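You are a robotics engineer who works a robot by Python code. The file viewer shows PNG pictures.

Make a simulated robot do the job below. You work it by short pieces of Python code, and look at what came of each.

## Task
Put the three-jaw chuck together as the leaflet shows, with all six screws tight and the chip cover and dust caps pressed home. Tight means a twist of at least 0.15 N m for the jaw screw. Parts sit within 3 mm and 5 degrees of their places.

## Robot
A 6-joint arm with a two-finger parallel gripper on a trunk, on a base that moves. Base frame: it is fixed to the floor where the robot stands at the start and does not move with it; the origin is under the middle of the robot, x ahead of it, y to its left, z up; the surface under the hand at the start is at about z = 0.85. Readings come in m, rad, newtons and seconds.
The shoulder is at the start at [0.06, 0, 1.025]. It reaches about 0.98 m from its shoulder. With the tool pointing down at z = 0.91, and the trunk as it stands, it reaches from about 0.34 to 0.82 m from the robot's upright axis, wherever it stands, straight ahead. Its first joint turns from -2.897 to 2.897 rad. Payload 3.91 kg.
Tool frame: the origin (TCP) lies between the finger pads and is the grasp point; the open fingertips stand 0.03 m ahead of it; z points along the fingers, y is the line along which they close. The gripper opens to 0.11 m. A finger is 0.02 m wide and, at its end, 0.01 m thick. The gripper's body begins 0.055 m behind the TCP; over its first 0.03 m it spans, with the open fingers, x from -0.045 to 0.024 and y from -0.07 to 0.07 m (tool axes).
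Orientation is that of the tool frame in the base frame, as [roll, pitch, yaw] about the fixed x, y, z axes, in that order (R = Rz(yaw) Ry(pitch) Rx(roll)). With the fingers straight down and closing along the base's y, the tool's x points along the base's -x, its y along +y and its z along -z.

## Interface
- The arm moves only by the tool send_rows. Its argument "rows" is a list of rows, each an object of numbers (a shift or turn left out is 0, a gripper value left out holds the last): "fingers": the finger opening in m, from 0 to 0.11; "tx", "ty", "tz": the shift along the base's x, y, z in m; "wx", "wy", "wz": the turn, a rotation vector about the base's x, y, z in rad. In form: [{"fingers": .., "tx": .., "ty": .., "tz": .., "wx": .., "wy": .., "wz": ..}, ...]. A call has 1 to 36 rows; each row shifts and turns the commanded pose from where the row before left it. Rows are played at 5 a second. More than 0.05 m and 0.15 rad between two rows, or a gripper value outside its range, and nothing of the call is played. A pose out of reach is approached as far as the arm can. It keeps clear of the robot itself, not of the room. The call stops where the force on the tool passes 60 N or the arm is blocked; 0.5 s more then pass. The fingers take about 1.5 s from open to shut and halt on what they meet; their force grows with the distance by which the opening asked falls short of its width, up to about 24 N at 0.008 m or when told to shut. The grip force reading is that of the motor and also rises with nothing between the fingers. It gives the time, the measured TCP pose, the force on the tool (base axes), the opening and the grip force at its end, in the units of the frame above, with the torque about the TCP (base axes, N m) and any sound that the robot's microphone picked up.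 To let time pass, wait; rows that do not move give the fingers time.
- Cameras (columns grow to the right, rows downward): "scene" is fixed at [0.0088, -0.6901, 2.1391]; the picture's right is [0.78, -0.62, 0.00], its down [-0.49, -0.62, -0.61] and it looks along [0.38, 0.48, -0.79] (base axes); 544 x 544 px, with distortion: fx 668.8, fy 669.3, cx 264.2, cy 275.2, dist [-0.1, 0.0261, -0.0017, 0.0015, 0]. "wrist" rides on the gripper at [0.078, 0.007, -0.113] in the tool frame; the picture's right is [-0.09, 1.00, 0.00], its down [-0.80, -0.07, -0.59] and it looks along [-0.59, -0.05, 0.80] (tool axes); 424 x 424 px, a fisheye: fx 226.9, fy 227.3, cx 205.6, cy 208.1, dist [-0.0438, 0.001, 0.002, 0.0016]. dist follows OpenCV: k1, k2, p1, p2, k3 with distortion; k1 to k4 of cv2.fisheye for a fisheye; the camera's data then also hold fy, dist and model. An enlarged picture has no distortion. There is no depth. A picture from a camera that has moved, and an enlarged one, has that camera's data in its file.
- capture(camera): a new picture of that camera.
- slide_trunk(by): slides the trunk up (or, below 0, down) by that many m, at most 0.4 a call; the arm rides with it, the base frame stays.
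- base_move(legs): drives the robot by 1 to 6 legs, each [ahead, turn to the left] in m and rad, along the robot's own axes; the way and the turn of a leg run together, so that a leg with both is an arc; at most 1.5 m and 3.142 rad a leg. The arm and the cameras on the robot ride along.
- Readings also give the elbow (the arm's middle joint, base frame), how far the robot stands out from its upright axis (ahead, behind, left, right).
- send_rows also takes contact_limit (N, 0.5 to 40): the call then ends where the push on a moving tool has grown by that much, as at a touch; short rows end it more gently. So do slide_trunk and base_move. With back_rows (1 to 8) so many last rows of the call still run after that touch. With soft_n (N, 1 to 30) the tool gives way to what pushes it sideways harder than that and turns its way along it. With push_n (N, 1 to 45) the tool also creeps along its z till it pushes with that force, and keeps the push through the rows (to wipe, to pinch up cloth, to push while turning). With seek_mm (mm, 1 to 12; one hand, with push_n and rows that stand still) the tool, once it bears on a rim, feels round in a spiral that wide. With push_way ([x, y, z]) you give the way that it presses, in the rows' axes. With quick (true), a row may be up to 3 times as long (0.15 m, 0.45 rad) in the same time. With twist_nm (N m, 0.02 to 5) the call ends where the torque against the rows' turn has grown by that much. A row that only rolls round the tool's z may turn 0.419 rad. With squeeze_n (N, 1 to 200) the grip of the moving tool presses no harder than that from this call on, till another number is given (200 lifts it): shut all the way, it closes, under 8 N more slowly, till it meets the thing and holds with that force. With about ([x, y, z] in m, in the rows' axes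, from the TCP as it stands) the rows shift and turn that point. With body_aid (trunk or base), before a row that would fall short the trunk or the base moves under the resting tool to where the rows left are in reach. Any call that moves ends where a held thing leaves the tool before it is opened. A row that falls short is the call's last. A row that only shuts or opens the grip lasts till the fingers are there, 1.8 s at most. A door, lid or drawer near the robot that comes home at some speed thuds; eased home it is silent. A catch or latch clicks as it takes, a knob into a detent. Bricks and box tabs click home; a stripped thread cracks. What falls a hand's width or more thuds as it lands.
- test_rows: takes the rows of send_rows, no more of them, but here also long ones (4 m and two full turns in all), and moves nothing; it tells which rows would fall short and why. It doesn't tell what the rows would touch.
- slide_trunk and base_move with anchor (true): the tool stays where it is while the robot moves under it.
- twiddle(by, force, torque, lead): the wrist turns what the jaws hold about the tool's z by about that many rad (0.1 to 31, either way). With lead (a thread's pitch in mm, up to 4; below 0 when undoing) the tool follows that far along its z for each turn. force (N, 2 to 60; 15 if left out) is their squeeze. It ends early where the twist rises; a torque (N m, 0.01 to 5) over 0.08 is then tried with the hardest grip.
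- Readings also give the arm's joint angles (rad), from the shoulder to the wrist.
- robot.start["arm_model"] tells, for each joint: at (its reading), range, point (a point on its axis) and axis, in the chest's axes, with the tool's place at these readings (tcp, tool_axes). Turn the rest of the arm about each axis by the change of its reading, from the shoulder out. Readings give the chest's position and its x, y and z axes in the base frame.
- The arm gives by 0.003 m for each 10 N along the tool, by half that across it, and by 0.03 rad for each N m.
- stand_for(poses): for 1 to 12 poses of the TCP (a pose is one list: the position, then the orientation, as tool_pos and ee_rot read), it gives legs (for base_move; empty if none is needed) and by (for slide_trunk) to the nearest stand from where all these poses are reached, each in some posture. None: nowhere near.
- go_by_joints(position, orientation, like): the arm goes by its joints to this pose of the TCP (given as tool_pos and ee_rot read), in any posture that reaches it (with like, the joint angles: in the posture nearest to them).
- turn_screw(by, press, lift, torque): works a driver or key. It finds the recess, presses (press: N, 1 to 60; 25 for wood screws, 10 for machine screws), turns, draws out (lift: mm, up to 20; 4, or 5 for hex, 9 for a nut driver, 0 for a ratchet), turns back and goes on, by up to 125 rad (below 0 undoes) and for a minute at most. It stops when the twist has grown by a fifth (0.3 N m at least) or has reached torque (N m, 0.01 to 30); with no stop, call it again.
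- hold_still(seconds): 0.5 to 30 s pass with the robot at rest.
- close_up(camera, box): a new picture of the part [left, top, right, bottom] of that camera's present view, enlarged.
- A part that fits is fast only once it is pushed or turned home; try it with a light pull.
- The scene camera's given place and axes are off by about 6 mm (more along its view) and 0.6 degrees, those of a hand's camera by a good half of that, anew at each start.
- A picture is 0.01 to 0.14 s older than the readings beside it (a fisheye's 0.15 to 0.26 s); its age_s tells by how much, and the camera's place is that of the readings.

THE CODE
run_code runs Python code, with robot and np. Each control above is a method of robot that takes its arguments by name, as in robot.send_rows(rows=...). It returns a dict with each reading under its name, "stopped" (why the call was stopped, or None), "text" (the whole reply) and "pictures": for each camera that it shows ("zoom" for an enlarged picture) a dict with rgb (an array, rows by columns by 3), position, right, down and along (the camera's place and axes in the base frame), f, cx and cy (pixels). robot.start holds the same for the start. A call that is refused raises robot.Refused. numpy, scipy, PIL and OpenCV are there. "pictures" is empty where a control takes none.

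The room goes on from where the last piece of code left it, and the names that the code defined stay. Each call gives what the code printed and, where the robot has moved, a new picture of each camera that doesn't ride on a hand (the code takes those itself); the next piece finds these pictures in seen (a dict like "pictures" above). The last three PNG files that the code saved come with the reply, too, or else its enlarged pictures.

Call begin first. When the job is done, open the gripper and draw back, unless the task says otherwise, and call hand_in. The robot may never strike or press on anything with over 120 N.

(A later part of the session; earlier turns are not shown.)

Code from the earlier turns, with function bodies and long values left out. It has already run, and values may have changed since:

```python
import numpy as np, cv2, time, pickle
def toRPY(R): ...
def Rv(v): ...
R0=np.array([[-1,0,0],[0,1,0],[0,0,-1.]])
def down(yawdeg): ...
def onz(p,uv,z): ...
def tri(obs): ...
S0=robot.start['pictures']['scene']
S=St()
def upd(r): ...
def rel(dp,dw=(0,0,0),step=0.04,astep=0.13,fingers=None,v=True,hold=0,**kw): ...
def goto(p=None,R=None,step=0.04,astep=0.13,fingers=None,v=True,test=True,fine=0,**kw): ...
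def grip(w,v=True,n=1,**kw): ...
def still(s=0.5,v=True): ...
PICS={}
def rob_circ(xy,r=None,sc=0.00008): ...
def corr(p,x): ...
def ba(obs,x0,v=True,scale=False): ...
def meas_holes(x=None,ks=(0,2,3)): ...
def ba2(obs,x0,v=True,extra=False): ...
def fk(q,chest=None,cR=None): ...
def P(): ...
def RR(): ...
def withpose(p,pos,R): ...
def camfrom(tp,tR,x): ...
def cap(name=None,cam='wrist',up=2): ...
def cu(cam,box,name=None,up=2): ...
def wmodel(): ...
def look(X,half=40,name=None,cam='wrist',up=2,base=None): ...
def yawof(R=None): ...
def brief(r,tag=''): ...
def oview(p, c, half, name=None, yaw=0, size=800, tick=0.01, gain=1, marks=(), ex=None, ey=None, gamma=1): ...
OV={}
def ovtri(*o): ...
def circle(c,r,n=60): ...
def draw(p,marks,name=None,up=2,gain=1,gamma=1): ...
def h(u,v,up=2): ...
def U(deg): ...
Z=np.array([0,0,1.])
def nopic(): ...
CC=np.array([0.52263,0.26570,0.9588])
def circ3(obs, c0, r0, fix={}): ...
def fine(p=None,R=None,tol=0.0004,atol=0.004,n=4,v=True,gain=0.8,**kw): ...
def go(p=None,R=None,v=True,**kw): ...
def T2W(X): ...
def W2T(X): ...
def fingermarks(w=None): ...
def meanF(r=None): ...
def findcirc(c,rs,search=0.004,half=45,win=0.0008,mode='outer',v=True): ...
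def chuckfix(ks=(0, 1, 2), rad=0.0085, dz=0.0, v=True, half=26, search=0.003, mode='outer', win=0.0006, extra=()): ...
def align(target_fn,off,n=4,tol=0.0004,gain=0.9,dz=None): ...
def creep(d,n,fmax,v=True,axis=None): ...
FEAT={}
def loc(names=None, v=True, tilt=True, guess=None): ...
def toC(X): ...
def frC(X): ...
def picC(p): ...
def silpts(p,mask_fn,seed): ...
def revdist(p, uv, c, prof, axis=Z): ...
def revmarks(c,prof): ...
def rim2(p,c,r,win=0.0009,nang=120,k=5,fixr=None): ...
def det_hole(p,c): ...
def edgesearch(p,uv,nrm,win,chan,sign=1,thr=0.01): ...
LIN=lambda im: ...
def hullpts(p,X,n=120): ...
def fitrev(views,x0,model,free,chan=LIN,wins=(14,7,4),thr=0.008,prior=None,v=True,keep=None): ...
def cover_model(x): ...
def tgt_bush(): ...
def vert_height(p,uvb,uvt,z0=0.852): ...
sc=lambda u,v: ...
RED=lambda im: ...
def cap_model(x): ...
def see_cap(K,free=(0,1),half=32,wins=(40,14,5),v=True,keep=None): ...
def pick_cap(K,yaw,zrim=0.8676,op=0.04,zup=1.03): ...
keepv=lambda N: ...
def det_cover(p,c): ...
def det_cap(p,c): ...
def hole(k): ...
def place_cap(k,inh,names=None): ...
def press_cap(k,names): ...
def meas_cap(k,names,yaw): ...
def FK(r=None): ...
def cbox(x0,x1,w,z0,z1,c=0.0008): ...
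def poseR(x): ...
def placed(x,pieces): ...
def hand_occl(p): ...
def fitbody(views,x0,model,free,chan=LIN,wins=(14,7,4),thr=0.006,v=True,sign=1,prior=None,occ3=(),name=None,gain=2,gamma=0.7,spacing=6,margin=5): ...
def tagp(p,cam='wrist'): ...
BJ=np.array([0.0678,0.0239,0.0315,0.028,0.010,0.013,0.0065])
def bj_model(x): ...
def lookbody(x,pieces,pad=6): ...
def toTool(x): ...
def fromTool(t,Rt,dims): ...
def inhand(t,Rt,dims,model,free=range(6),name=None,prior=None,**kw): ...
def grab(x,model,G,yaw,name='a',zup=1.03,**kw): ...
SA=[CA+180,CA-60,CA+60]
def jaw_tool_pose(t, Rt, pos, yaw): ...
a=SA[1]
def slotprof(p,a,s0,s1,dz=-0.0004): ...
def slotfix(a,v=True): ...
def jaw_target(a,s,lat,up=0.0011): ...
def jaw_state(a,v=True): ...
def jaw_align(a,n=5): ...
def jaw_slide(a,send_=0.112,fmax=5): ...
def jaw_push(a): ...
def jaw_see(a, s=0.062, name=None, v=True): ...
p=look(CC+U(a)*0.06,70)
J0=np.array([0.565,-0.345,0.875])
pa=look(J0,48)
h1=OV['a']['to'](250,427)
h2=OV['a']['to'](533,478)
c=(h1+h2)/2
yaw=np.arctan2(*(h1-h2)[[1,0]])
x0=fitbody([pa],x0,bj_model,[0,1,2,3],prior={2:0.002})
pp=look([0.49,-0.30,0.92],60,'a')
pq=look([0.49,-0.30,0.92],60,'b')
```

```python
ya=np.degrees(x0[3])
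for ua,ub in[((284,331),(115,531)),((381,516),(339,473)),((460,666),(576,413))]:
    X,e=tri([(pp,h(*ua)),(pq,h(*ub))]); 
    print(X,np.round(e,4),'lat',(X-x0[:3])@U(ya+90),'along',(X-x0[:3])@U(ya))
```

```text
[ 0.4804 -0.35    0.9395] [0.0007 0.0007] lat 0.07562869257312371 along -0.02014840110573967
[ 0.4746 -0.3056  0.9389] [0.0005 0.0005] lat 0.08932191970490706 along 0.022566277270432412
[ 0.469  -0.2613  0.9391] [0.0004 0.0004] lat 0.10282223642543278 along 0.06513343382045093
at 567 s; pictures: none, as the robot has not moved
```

```python
G=x0[:3]+U(ya)*0.020+Z*(0.0115+0.03)
goto(np.r_[G[:2],1.04],down(ya),v=False)
r=goto(G+Z*0.03,down(ya),step=0.01,contact_limit=4,v=False); still(v=False); fine(G+Z*0.03,down(ya),n=2)
p=lookbody(x0,bj_model(x0)); x1=fitbody([p],x0,bj_model,[0,1,2,3],name='a',prior={2:0.001})
assert np.linalg.norm(x1[:2]-x0[:2])<0.003 and S.fitres<0.15
print(np.array(S.last['tool_pos'])-P())
ya=np.degrees(x1[3]); G=np.r_[x1[:2],0.8497]+U(ya)*0.020+Z*(0.012+0.03)
t,Rt=grab(x1,bj_model,G,ya,zup=1.04)
t,Rt,x=inhand(np.array([0.02,0,0.041]),R0.copy(),BJ,bj_model,name='b')
```

```text
fine 1 p [ 0.5622 -0.324   0.9208] err mm [ 0.17  0.09 -0.97] mrad [-0.4 -0.3  2.6]
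fit [ 0.5585 -0.3448  0.8486] ypr [79.56  0.    0.  ] [67.8 23.9 31.8 28.  10.  13.   6.5] med res mm 0.050 n 159
[0.0003 0.0015 0.0006]
fine 1 p [ 0.5623 -0.3256  0.8915] err mm [ 0.15 -0.51 -0.16] mrad [ 0.3  0.6 -4.6]
fit [ 0.558  -0.3447  0.8483] ypr [79.72  0.    0.  ] [67.8 23.9 31.8 28.  10.  13.   6.5] med res mm 0.050 n 161
 t 581.1 p [ 0.5625 -0.3258  0.8922] yaw 79.70 z [-0.  0. -1.] F [0.0, 0.8, -0.2] T [0.0, 0.02, -0.02] w 0.0239 g 24.2 stop: None
    mean force: [-0.39, 0.07, 0.33]
fit [ 0.5587 -0.3451  0.8496] ypr [79.18  0.    0.  ] [67.8 23.9 31.8 28.  10.  13.   6.5] med res mm 0.041 n 110
  at grip mm [19.7   0.31 42.58] rel ypr [-0.52  0.01 -0.03]
 t 584.5 p [ 0.5623 -0.325   1.0402] yaw 79.24 z [-0.     0.003 -1.   ] F [0.3, -0.2, -2.9] T [0.07, 0.02, 0.03] w 0.0239 g 23.9 stop: None
    mean force: [-0.17, -0.12, -3.88]
fit [ 0.5584 -0.3441  0.9974] ypr [78.73  0.1  -0.2 ] [67.8 23.9 31.8 28.  10.  13.   6.5] med res mm 0.003 n 108
  in hand mm [19.7   0.21 42.72] rel ypr [-0.51  0.29 -0.24]
at 584 s; pictures: scene, a.png, b.png
```

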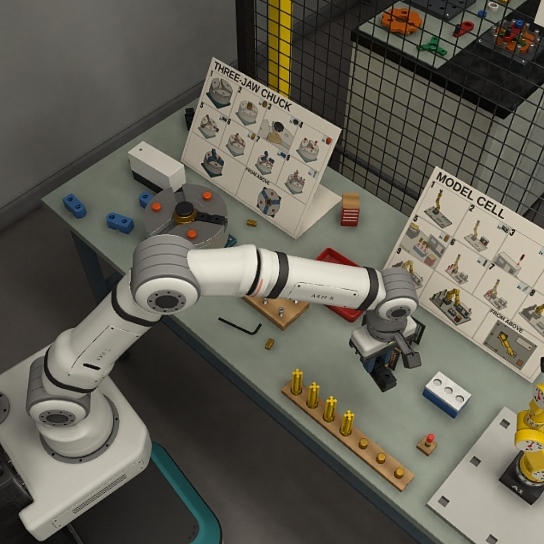

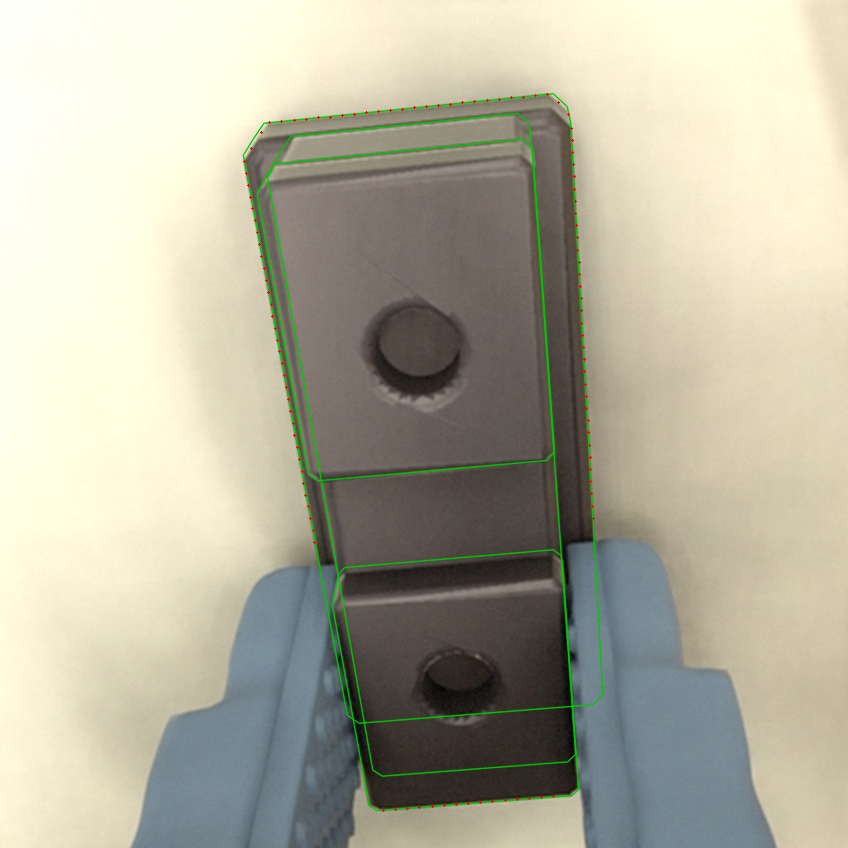

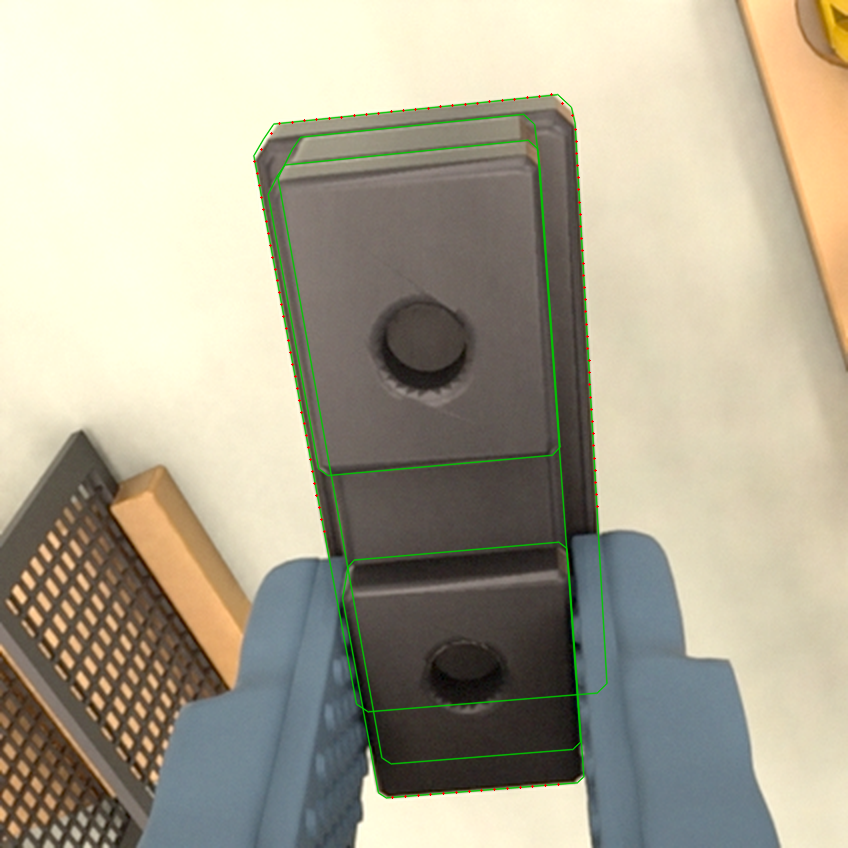

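```python
a=SA[0]
goto([0.52,-0.05,1.07],down(100),v=False)
goto([0.45,0.15,1.07],down(140),v=False)
def jaw_approach(a):
    global t,Rt
    tp,R=jaw_target(a,0.141,0.0)
    goto(tp+Z*0.05-U(a)*0.055,R,v=False); still(v=False); zs=[loc()[2]]
    rel(U(a)*0.008,v=False); still(v=False); xx=loc(); zs.append(xx[2]); S.dz=np.mean(zs)
    assert S.nobs>=2
    lat=xx[:3]@U(a+90); ds=xx[:3]@U(a)
    tp,R=jaw_target(a,0.141+ds,lat)
    goto(tp+Z*0.05,R,step=0.02,v=False)
    r=goto(tp,R,step=0.005,contact_limit=4,v=False); still(v=False)
    assert not r['stopped']
    t,Rt,x=inhand(t,Rt,BJ,bj_model,name='b',prior={2:0.0005,4:0.01,5:0.01})
    return jaw_align(a)
e=jaw_approach(a)
look(CC+U(a)*0.1,60,'a')
```

```text
loc d [ 0.89 -0.2   0.32] rot [0.  0.  1.3] res 0.00 [('c2', 10.5, 1.0), ('c1', 10.5, 1.0)]
  loc d [ 1.06 -1.76  2.22] rot [ 0.   0.  -0.1] res 0.01 [('c2', 10.5, 1.0), ('c1', 10.5, 1.0)]
fit [0.3825 0.2472 0.938 ] ypr [-172.93   -0.12    0.27] [67.8 23.9 31.8 28.  10.  13.   6.5] med res mm 0.003 n 110
  in hand mm [19.66  0.26 42.69] rel ypr [-0.51  0.1  -0.22]
  slot lat [1.35 1.35 1.3 ]
  nose s 107.5 lat -0.90 up 2.82 yaw -0.33 pitch -0.12 roll 0.27
  slot lat [1.45 1.45 1.45]
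  nose s 107.4 lat 0.05 up 0.27 yaw 0.14 pitch 0.02 roll -0.03
  slot lat [0.85 0.85 0.8 ]
  nose s 106.6 lat 0.04 up 1.86 yaw 0.14 pitch 0.22 roll -0.15
  slot lat [0.85 0.85 0.8 ]
  nose s 106.6 lat 0.04 up 1.86 yaw 0.14 pitch 0.22 roll -0.15
  slot lat [1.7 1.7 1.7]
  nose s 107.4 lat -0.26 up -0.75 yaw 0.14 pitch -0.45 roll 0.26
at 598 s; pictures: scene, b.png, a.png
```

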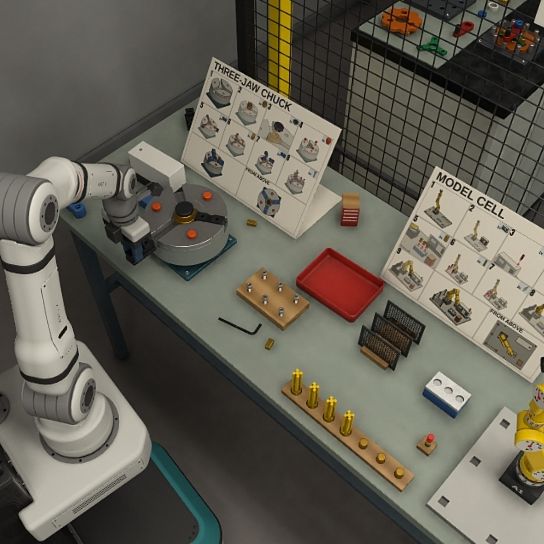

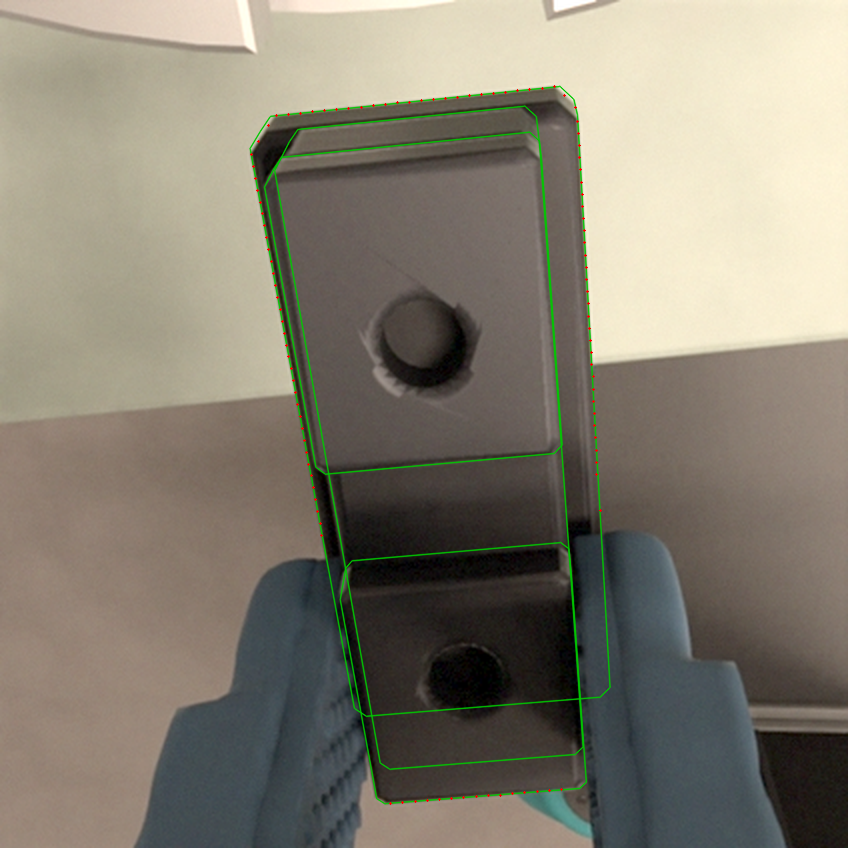

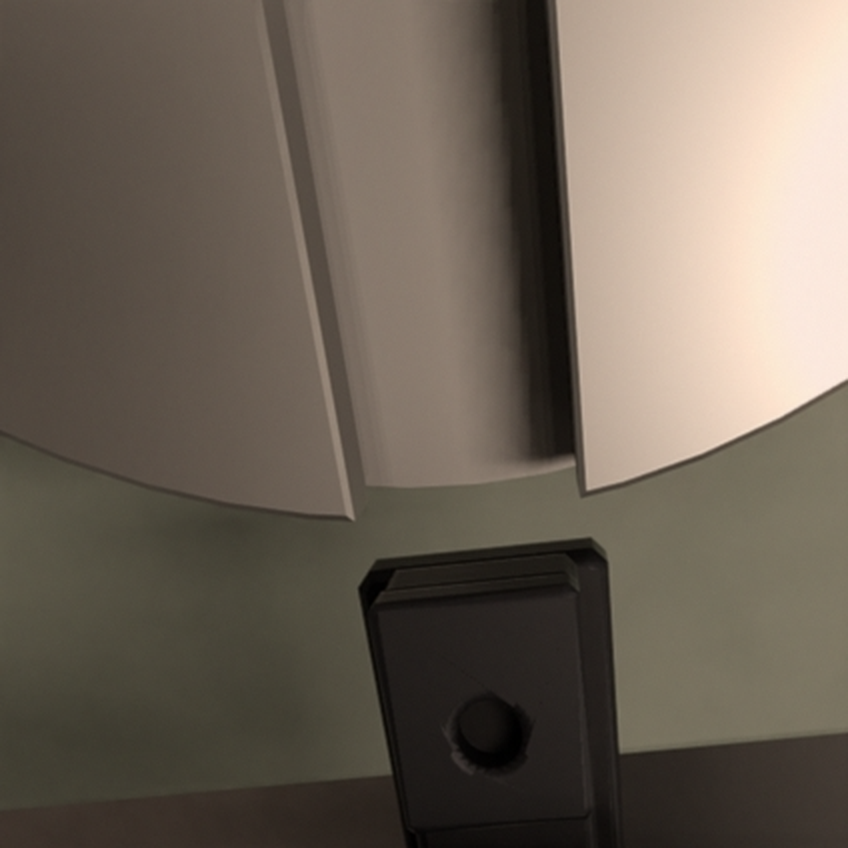

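```python
S.dz=0.0006
rel([0,0,0.0009],v=False,hold=2)
e,ye,x=jaw_state(a)
ok=jaw_slide(a); print(ok)
look(CC+U(a)*0.09,75,'a')
```

```text
slot lat [0.4  0.35 0.35]
  nose s 106.7 lat 0.69 up 1.27 yaw 0.14 pitch -0.37 roll 0.21
   nose s 105.3 z 0.9792 F(out,lat,up) [-0.3  0.4 -0.1] [0.0, 0.06, -0.04]
   nose s 103.1 z 0.9786 F(out,lat,up) [-0.4  0.5  0. ] [0.01, 0.05, -0.05]
   nose s 101.4 z 0.9793 F(out,lat,up) [-0.2  0.5 -0.3] [-0.05, 0.05, 0.02]
   nose s 98.2 z 0.9794 F(out,lat,up) [-0.2  0.3 -0.3] [-0.01, 0.11, 0.02]
   nose s 97.4 z 0.9790 F(out,lat,up) [ 0.4  0.5 -1.1] [0.02, 0.16, -0.01]
   nose s 94.7 z 0.9792 F(out,lat,up) [ 0.1  0.3 -2.1] [0.0, 0.14, 0.02]
   nose s 92.3 z 0.9779 F(out,lat,up) [-0.5  0.3 -0.4] [0.0, 0.05, -0.01]
   nose s 90.2 z 0.9781 F(out,lat,up) [-0.1  0.8  0.2] [0.02, 0.07, 0.0]
   nose s 84.2 z 0.9783 F(out,lat,up) [ 0.   0.4 -0.6] [0.0, 0.07, 0.01]
   nose s 78.2 z 0.9783 F(out,lat,up) [-0.   0.3 -0.1] [-0.02, 0.09, 0.01]
   nose s 71.4 z 0.9785 F(out,lat,up) [ 0.   0.3 -0.1] [-0.01, 0.09, 0.01]
   nose s 66.3 z 0.9779 F(out,lat,up) [-0.5  0.5  0.9] [-0.01, 0.0, 0.01]
   nose s 60.2 z 0.9785 F(out,lat,up) [ 0.2  0.7 -1.3] [-0.02, 0.1, 0.0]
   nose s 59.2 z 0.9781 F(out,lat,up) [ 0.1  1.2 -2. ] [0.02, 0.12, -0.01]
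True
at 617 s; pictures: scene, a.png
```

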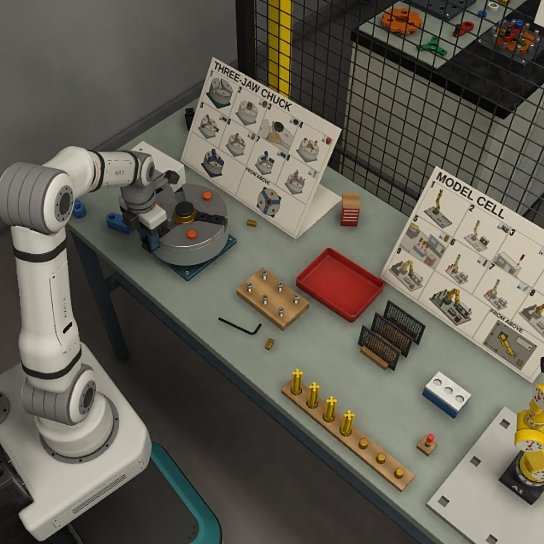

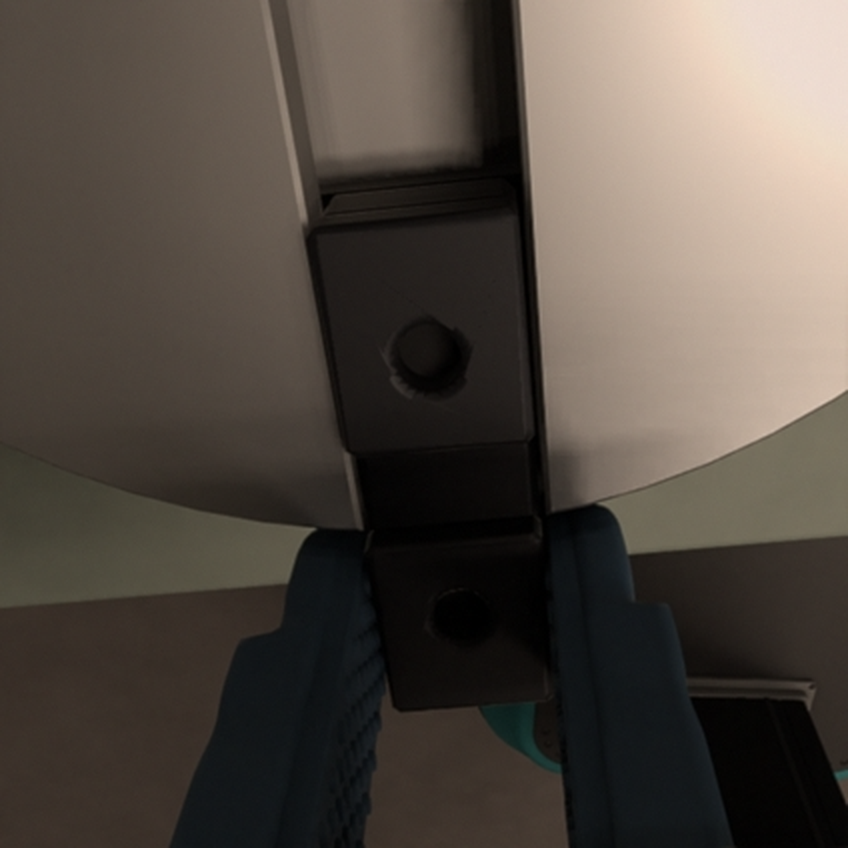

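```python
lib=r'''
def jaw_finish(a,goal=0.0618,fmax=4.5):
    F0=meanF(still(v=False))
    for i in range(14):
        loc(v=False); o=jaw_see(a,s=(toC(P())-CC)@U(a)-0.044); s=o[:,0].mean()
        rem=s-goal
        if rem<0.0004: break
        r=rel(-U(a)*np.clip(rem*0.6,0.0005,0.002),v=False,hold=3); F=(meanF(r)-F0)@U(a); print('   F %.1f'%F)
        if F>fmax: break
    loc(); jaw_see(a)
    p=look(CC+U(a)*0.06,70); oview(picC(p),CC+U(a)*0.062+Z*0.003,0.05,'a',yaw=a+180,gain=2,gamma=0.7)
'''
open('lib8.py','a').write(lib); exec(lib)
rel([0,0,-0.0005],v=False)
F0=jaw_push(a)
jaw_finish(a)
```

```text
t 618.3 p [0.4118 0.2506 0.9765] yaw -172.07 z [-0.009 -0.007 -1.   ] F [-0.1, -0.1, 0.4] T [-0.04, 0.0, -0.02] w 0.0359 g 0.0 stop: None
    mean force: [-0.53, -0.14, 0.34]
  slot lat [1.  0.9 1. ]
fine 2 p [0.3801 0.2464 0.9831] err mm [-0.22  0.24  0.71] mrad [1.5 1.7 1.2]
 t 625.4 p [0.3931 0.2485 0.9826] yaw -172.47 z [-0.002  0.001 -1.   ] F [-1.1, 0.0, 0.2] T [0.03, 0.0, -0.02] w 0.0002 g 18.9 stop: stopped in row 9: the force on the tool changed by as much as was asked; the commanded pose now lies on the row's line, as far along as the tool got
    stopped in row 9: the force on the tool changed by as much as was asked; the commanded pose now lies on the row's line, as far along as the tool got
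  jaw holes (s,lat,r,score) [[67.38, -1.72, 4.6, 0.88], [102.17, -1.75, 4.1, 0.89]]
   F 0.0
  jaw holes (s,lat,r,score) [[67.48, -0.43, 4.7, 0.87], [102.79, -0.34, 4.2, 0.88]]
   F 1.4
  jaw holes (s,lat,r,score) [[66.13, -0.37, 4.7, 0.88], [101.42, -0.38, 4.2, 0.88]]
   F 0.8
  jaw holes (s,lat,r,score) [[63.35, -0.27, 4.7, 0.88], [98.65, -0.28, 4.2, 0.89]]
   F 1.2
  jaw holes (s,lat,r,score) [[61.99, -0.26, 4.7, 0.89], [97.38, -0.28, 4.2, 0.88]]
   F 1.0
  jaw holes (s,lat,r,score) [[59.54, -0.37, 4.7, 0.88], [94.82, -0.48, 4.2, 0.89]]
   F 1.0
  jaw holes (s,lat,r,score) [[57.01, -0.26, 4.7, 0.88], [92.31, -0.17, 4.2, 0.88]]
   F 0.7
  jaw holes (s,lat,r,score) [[54.99, -0.16, 4.7, 0.88], [90.37, -0.28, 4.2, 0.87]]
   F 1.1
  jaw holes (s,lat,r,score) [[52.3, -0.16, 4.7, 0.87], [87.58, -0.27, 4.2, 0.89]]
   F 1.5
  jaw holes (s,lat,r,score) [[50.61, -0.16, 4.7, 0.87], [85.99, -0.28, 4.2, 0.86]]
   F 0.8
  jaw holes (s,lat,r,score) [[48.87, -0.16, 4.7, 0.88], [84.25, -0.28, 4.3, 0.82]]
   F 0.8
  jaw holes (s,lat,r,score) [[47.54, -0.16, 4.7, 0.88], [82.92, -0.28, 4.3, 0.82]]
   F 1.2
  jaw holes (s,lat,r,score) [[45.05, -0.17, 4.7, 0.88], [80.33, -0.28, 4.3, 0.81]]
   F 0.7
  jaw holes (s,lat,r,score) [[44.96, -0.17, 4.7, 0.87], [80.24, -0.28, 4.3, 0.8]]
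   F 1.0
  loc d [ 1.04 -1.34  0.64] rot [-0.   0.  -0.4] res 0.00 [('c2', 10.5, 1.0), ('c1', 10.5, 1.0)]
  jaw holes (s,lat,r,score) [[44.88, -0.21, 4.7, 0.88], [80.26, -0.34, 4.3, 0.81]]
at 639 s; pictures: scene, a.png
```

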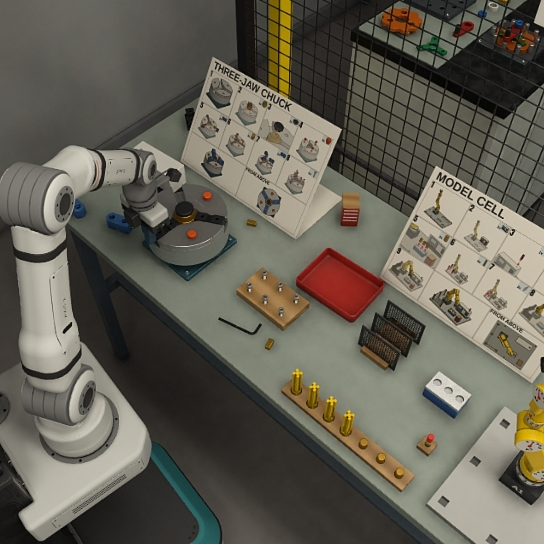

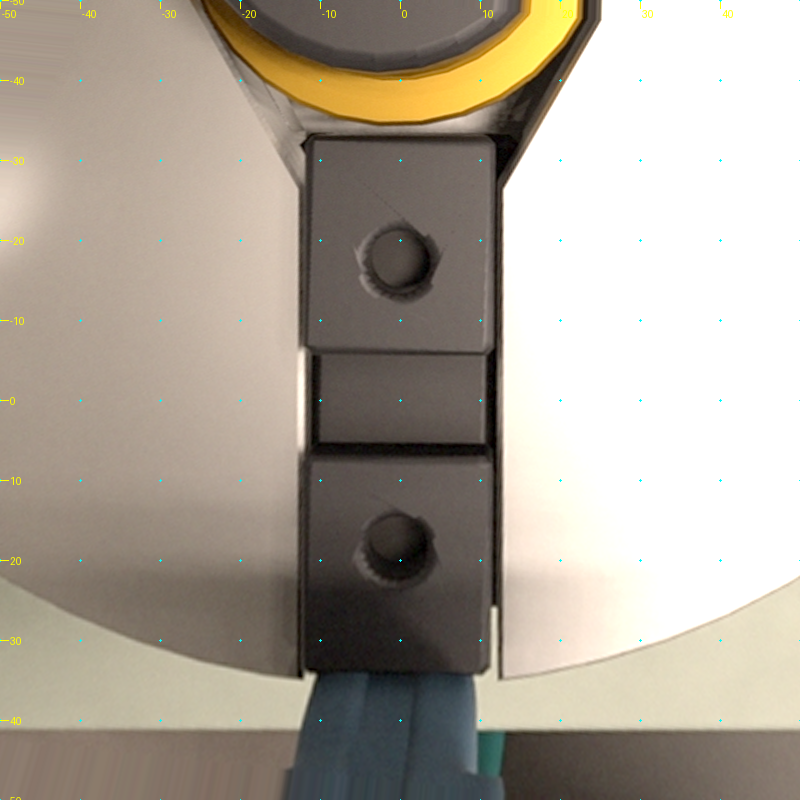

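```python
rel(-U(a)*0.0008,v=False,hold=3); loc(); jaw_see(a)
rel(U(a)*0.012,step=0.004,v=False)
rel([0,0,0.08],step=0.02,v=False)
goto([0.5,0.2,1.08],down(100),v=False)
grip(0.1,v=False)
goto([0.66,0.22,1.04],down(8),v=False); still(v=False)
LF=np.array([0.765,0.245,0.92])
w=cap('b')
p=look(LF,50,'a')
```

```text
loc d [ 0.79 -1.18  0.42] rot [0.  0.  0.2] res 0.00 [('c2', 10.5, 1.0), ('c1', 10.5, 1.0)]
  jaw holes (s,lat,r,score) [[42.98, -0.07, 4.7, 0.88], [78.4, 0.11, 4.3, 0.81]]
at 650 s; pictures: scene, b.png, a.png
```

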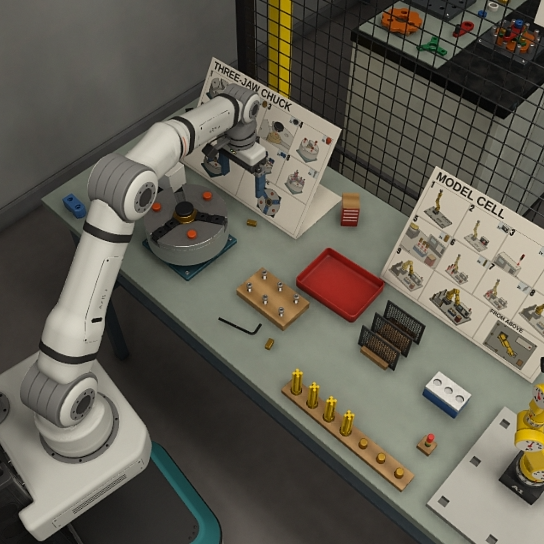

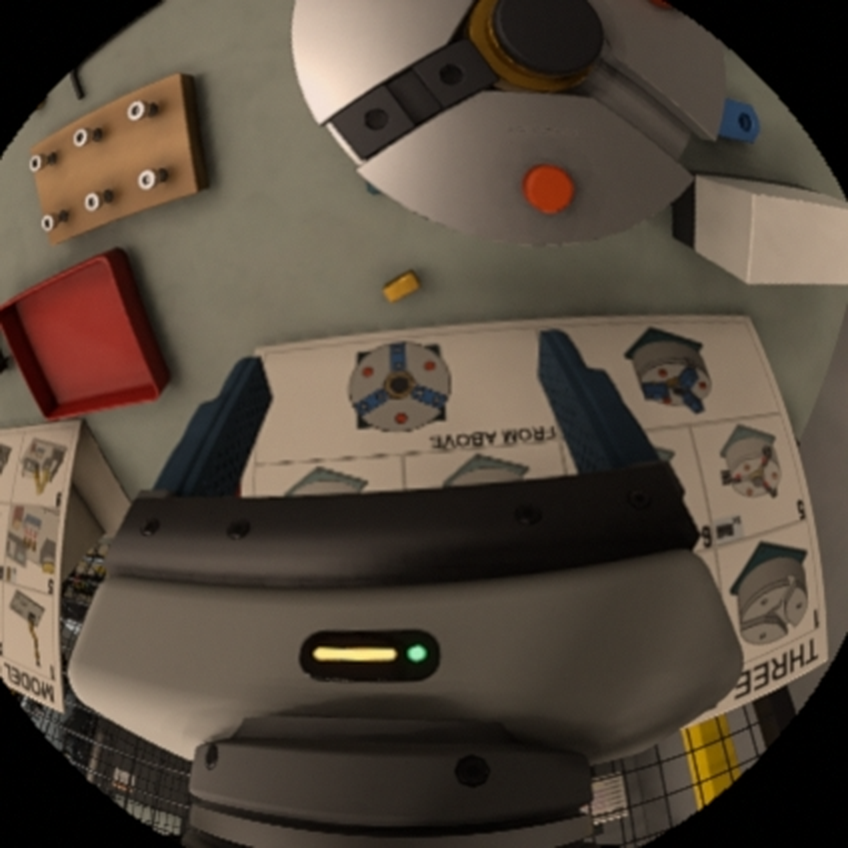

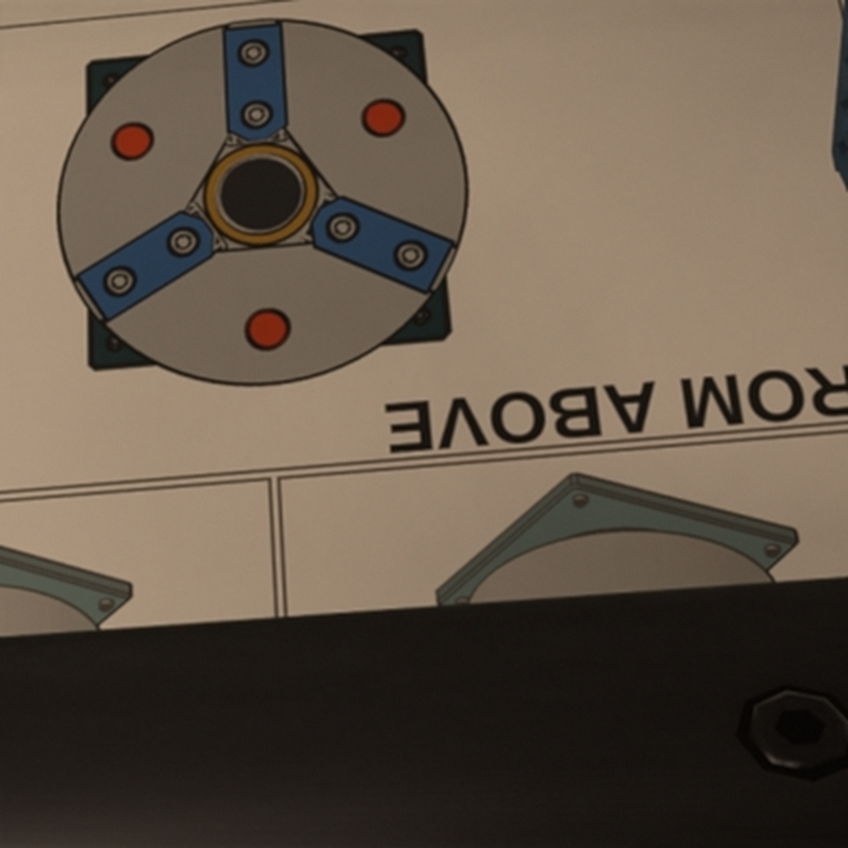

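```python
p=cu('wrist',[170,163,230,223],'a')
q=PICS['a']
old=look(LF,50)
pts=dict(cen=(261,193),k0=(267,329),k1=(383,117),k2=(132,141),a1=(256,114),a2=(254,52),b1=(343,227),b2=(410,255),c1=(183,241),c2=(119,281))
src=np.array([pts[k] for k in('cen','k0','k1','k2')],np.float32)
dst=np.array([(0,0)]+[tuple(72.2*U(x)[:2]) for x in(0,120,240)],np.float32)
Hh=cv2.getPerspectiveTransform(src,dst)
for k in('a1','a2','b1','b2','c1','c2'):
    X=cv2.perspectiveTransform(np.array([[pts[k]]],np.float32),Hh)[0,0]; print(k,np.linalg.norm(X).round(2),np.degrees(np.arctan2(X[1],X[0])).round(1))
for uv in[(58,210),(467,190),(257,385),(262,19),(318,192),(205,195)]:
    print(np.linalg.norm(cv2.perspectiveTransform(np.array([[uv]],np.float32),Hh)[0,0]).round(1))
```

```text
a1 44.81 -179.0
a2 81.42 -179.7
b1 45.08 59.4
b2 81.37 59.3
c1 44.17 -60.4
c2 79.58 -60.1
98.4
101.1
99.8
101.1
27.9
27.3
at 650 s; pictures: a.png
```

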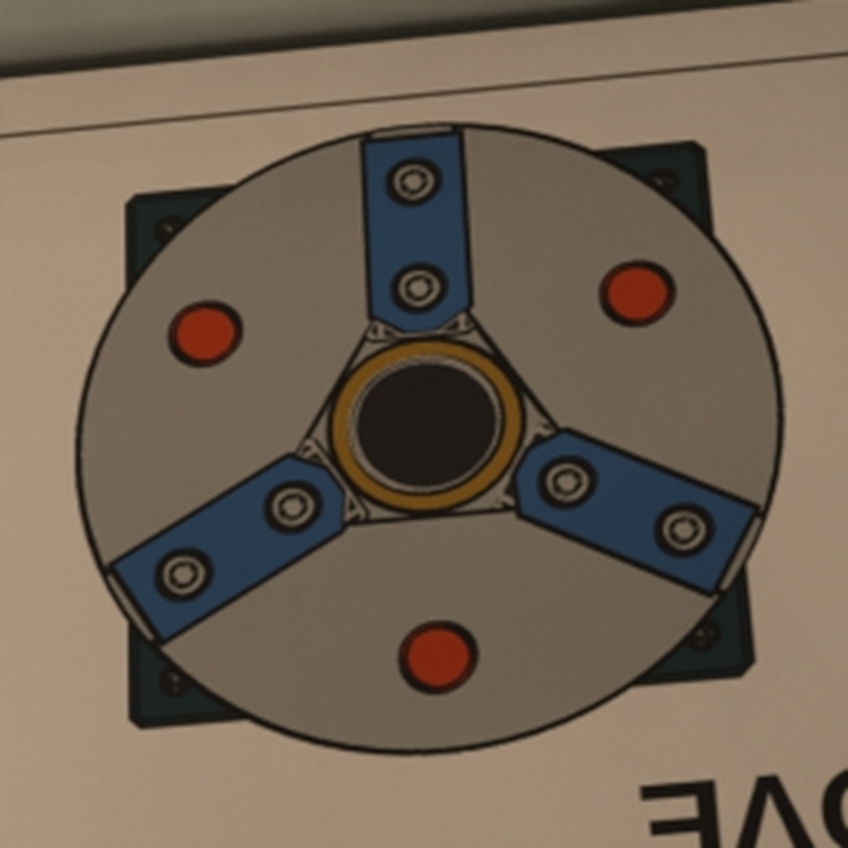

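```python
for n,uv,z in[('chest corner',(150,440),0.84),('chest corner',(85,350),0.84),('chest corner',(35,520),0.84),('leg foot',(122,360),0.0),('base front',(160,447),0.25),('base front',(220,525),0.25),('wall',(0,238),0.0),('wall',(190,105),0.0),('bench corner',(42,199),0.85)]:
    print(n,onz(S0,uv,z))
goto([0.55,0.35,1.10],down(20),v=False)
Rt_=down(45)@Rv([0,np.radians(-25),0])
goto([0.60,0.56,1.10],Rt_,v=False); still(v=False)
w=cap('a')
p=look([0.80,0.66,0.865],40,'b')
print(robot.stand_for(poses=[[0.80,0.66,0.89]+list(toRPY(down(30))),[0.80,0.66,1.0]+list(toRPY(down(30))),[0.585,0.415,0.98]+list(toRPY(down(67)))])['text'])
```

```text
chest corner [ 0.1753 -0.1006  0.84  ]
chest corner [0.1772 0.1751 0.84  ]
chest corner [-0.0962 -0.1032  0.84  ]
leg foot [0.3736 0.6111 0.    ]
base front [0.2624 0.1296 0.25  ]
base front [ 0.2649 -0.1697  0.25  ]
wall [0.2703 1.4542 0.    ]
wall [1.4123 1.6716 0.    ]
bench corner [0.317  0.6587 0.85  ]
legs: [[0.0, 0.785], [0.4243, 0.0], [0.0, -0.785]]
by: -0.2
at 653 s; pictures: scene, a.png, b.png
```

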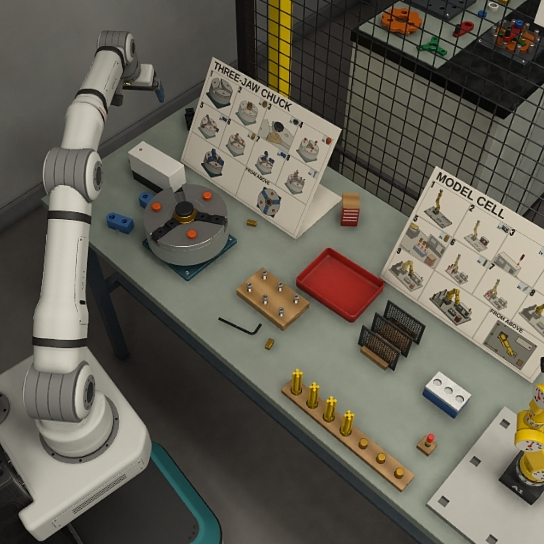

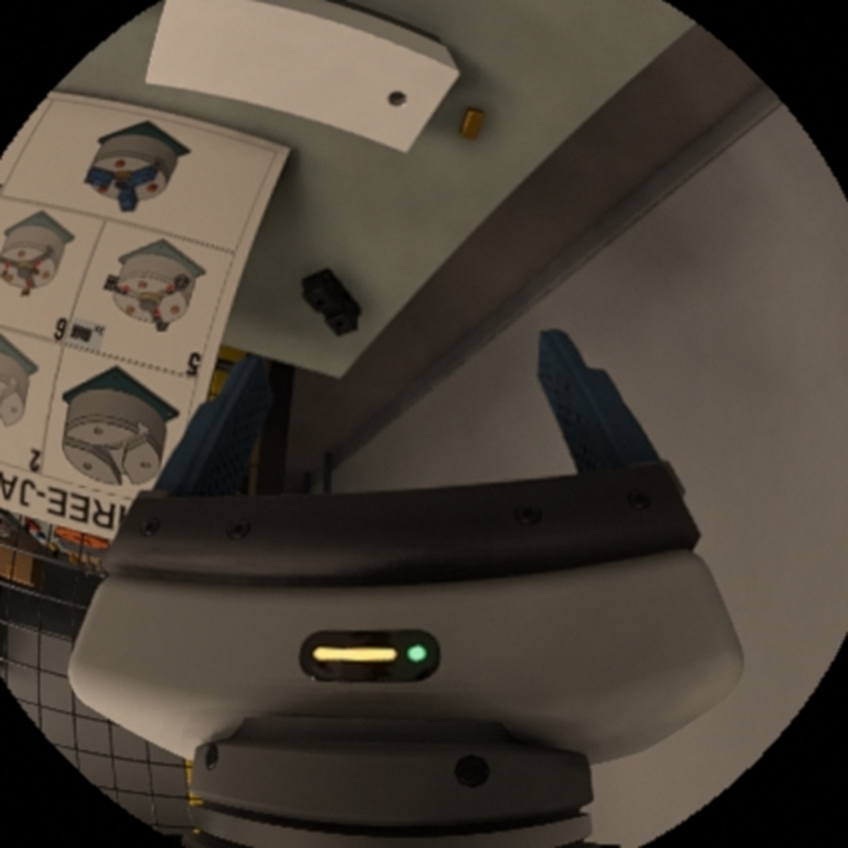

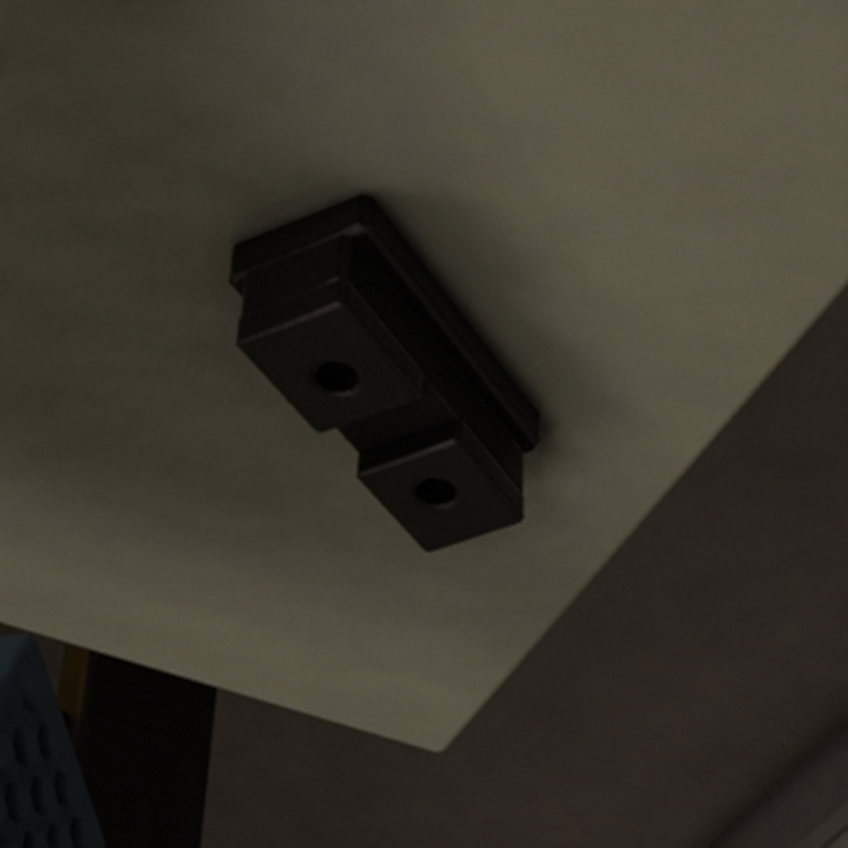

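```python
ha=onz(p,h(336,376),0.8775); hb=onz(p,h(436,491),0.8775); J3=(ha+hb)/2; y3=np.degrees(np.arctan2(*(hb-ha)[[1,0]])); print(J3,y3,np.linalg.norm(hb-ha))
grip(0.045,v=False)
goto([0.45,0.40,1.17],down(45),v=False)
goto([0.15,0.45,1.2],down(80),v=False); still(v=False)
cap('a')
goto([0.42,0.2,1.2],down(25),v=False)
goto([0.42,0.0,1.2],down(0))
```

```text
[0.7903 0.6403 0.8775] 63.11328622206401 0.03615133105464564
 t 662.5 p [0.4202 0.0031 1.1993] yaw -0.01 z [-0.003  0.002 -1.   ] F [0.3, 0.0, 1.1] T [-0.02, 0.01, 0.03] w 0.045 g 0.1 stop: None
at 662 s; pictures: scene, a.png
```

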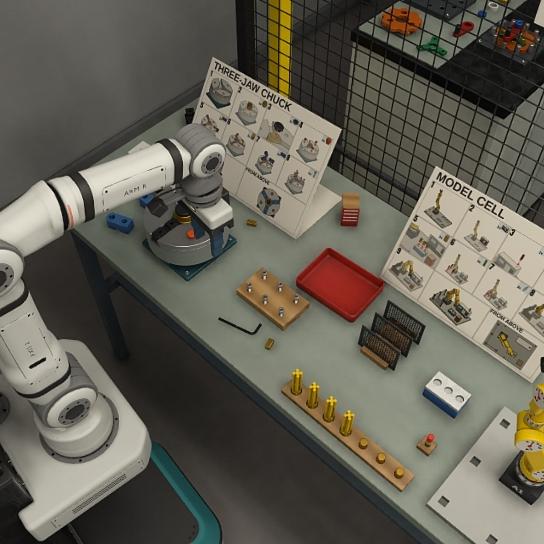

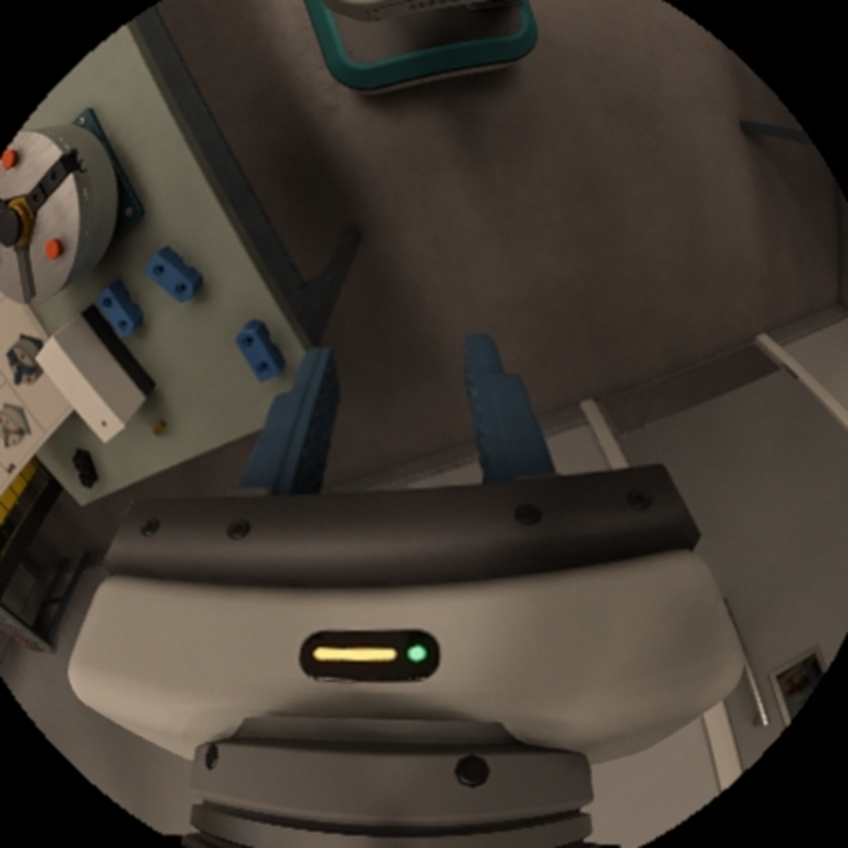

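```python
print(onz(PICS['a'],h(354,232),0.0),onz(PICS['a'],h(742,125),0.0))
r=upd(robot.base_move(legs=[[0,1.5708],[0.44,0],[0,-1.33]]))
print(r['text'])
```

```text
[0.365  0.6026 0.    ] [-1.0039  0.4421  0.    ]
t: 673.1
tool_pos: [0.4152, 0.5615, 1.2006]
ee_rot: [3.14, -0.003, -2.889]
contact_force: [-0.2, 0.0, -1.2]
wrist_torque: [0.03, 0.02, 0.03]
gripper_width: 0.045
grasp_force: 0.0
joint angles: [-0.01, -0.12, 0.0, 1.848, 0.002, 1.415, 0.01]
elbow: [0.0591, 0.4651, 1.4274]
trunk travel left (down, up): [-0.45, 0.16]
robot x, y, heading: [0.0091, 0.4523, 0.254]
stands out: [0.465, 0.26, 0.263, 0.263]
chest position: [0.0095, 0.4524, 1.0252]
chest axes: [[0.9679, 0.2513, 0.0001], [-0.2513, 0.9679, 0.0001], [-0.0001, -0.0001, 1.0]]
at 673 s; pictures: scene
```

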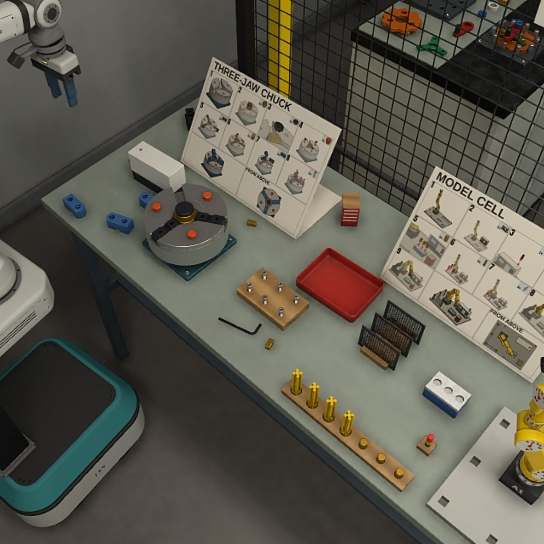

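```python
r=upd(robot.base_move(legs=[[0.03,0]])); brief(r); print(r['robot x, y, heading'],r['chest position'])
S.chest=np.array(r['chest position'],float); S.chest[2]=1.0239
goto([0.5,0.35,1.15],down(7),v=False)
goto(CC+[0.02,0,0.08],down(7),v=False); still(v=False)
S.dch=np.zeros(3)
xx=loc(); S.dch=xx[:3].copy(); xx=loc()
print(np.array(S.last['tool_pos'])-P(), S.last['chest position'])
cap('a')
```

```text
chest reset [0.0396 0.458  1.0251]
 t 674.2 p [0.4467 0.5654 1.2002] yaw 14.21 z [-0.005  0.001 -1.   ] F [-0.1, -0.2, -0.3] T [-0.03, 0.0, -0.03] w 0.045 g 0.1 stop: None
[0.0393, 0.4569, 0.251] [0.0403, 0.4582, 1.0251]
  loc d [ 2.57 -0.34  0.82] rot [ 0.  -0.1  0.2] res 0.02 [('c0', 10.5, 1.0), ('c2', 10.5, 1.0), ('c1', 10.5, 1.0)]
  loc d [ 2.56 -0.32  0.9 ] rot [ 0.  -0.1 -0. ] res 0.02 [('c0', 10.5, 1.0), ('c2', 10.5, 1.0), ('c1', 10.5, 1.0)]
[-0.0001  0.0008  0.0008] [0.0394, 0.4599, 1.0245]
at 678 s; pictures: scene, a.png
```

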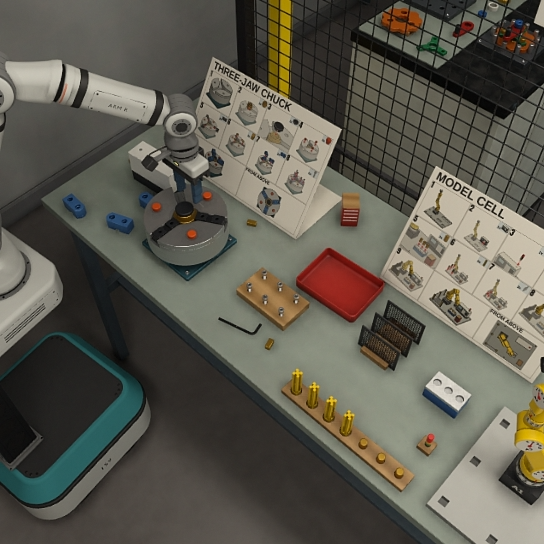

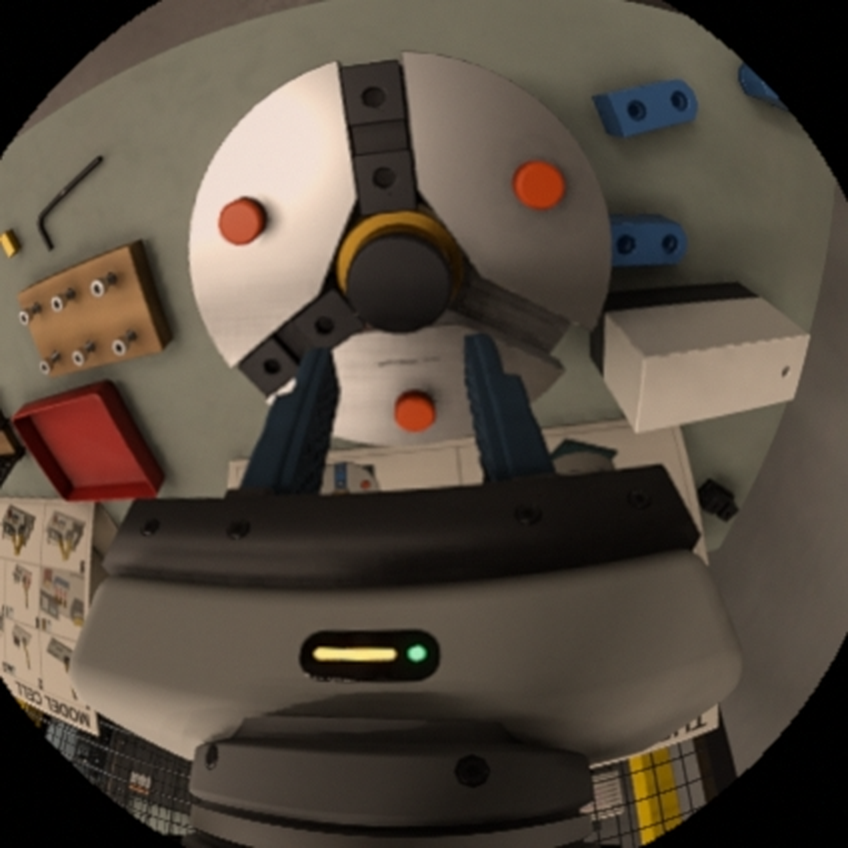

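```python
s=open('lib7.py').read().replace("max()>0.005","max()>0.009"); open('lib7.py','w').write(s); exec(s[s.rindex('def FK('):])
S.chest-=np.array([0.0023,-0.0003,0.0006]); S.dch=np.zeros(3)
BX=np.array([0.579,0.482,0.948])
grip(0.085,v=False)
goto(CC+[0.02,0.05,0.12],down(40),v=False)
goto(BX+U(103)*0.04+Z*0.13,down(103),v=False); still(v=False)
pa=look(BX,85); oview(pa,BX,0.09,'a',yaw=103);
cap('b')
```

```text
at 683 s; pictures: scene, a.png, b.png
```

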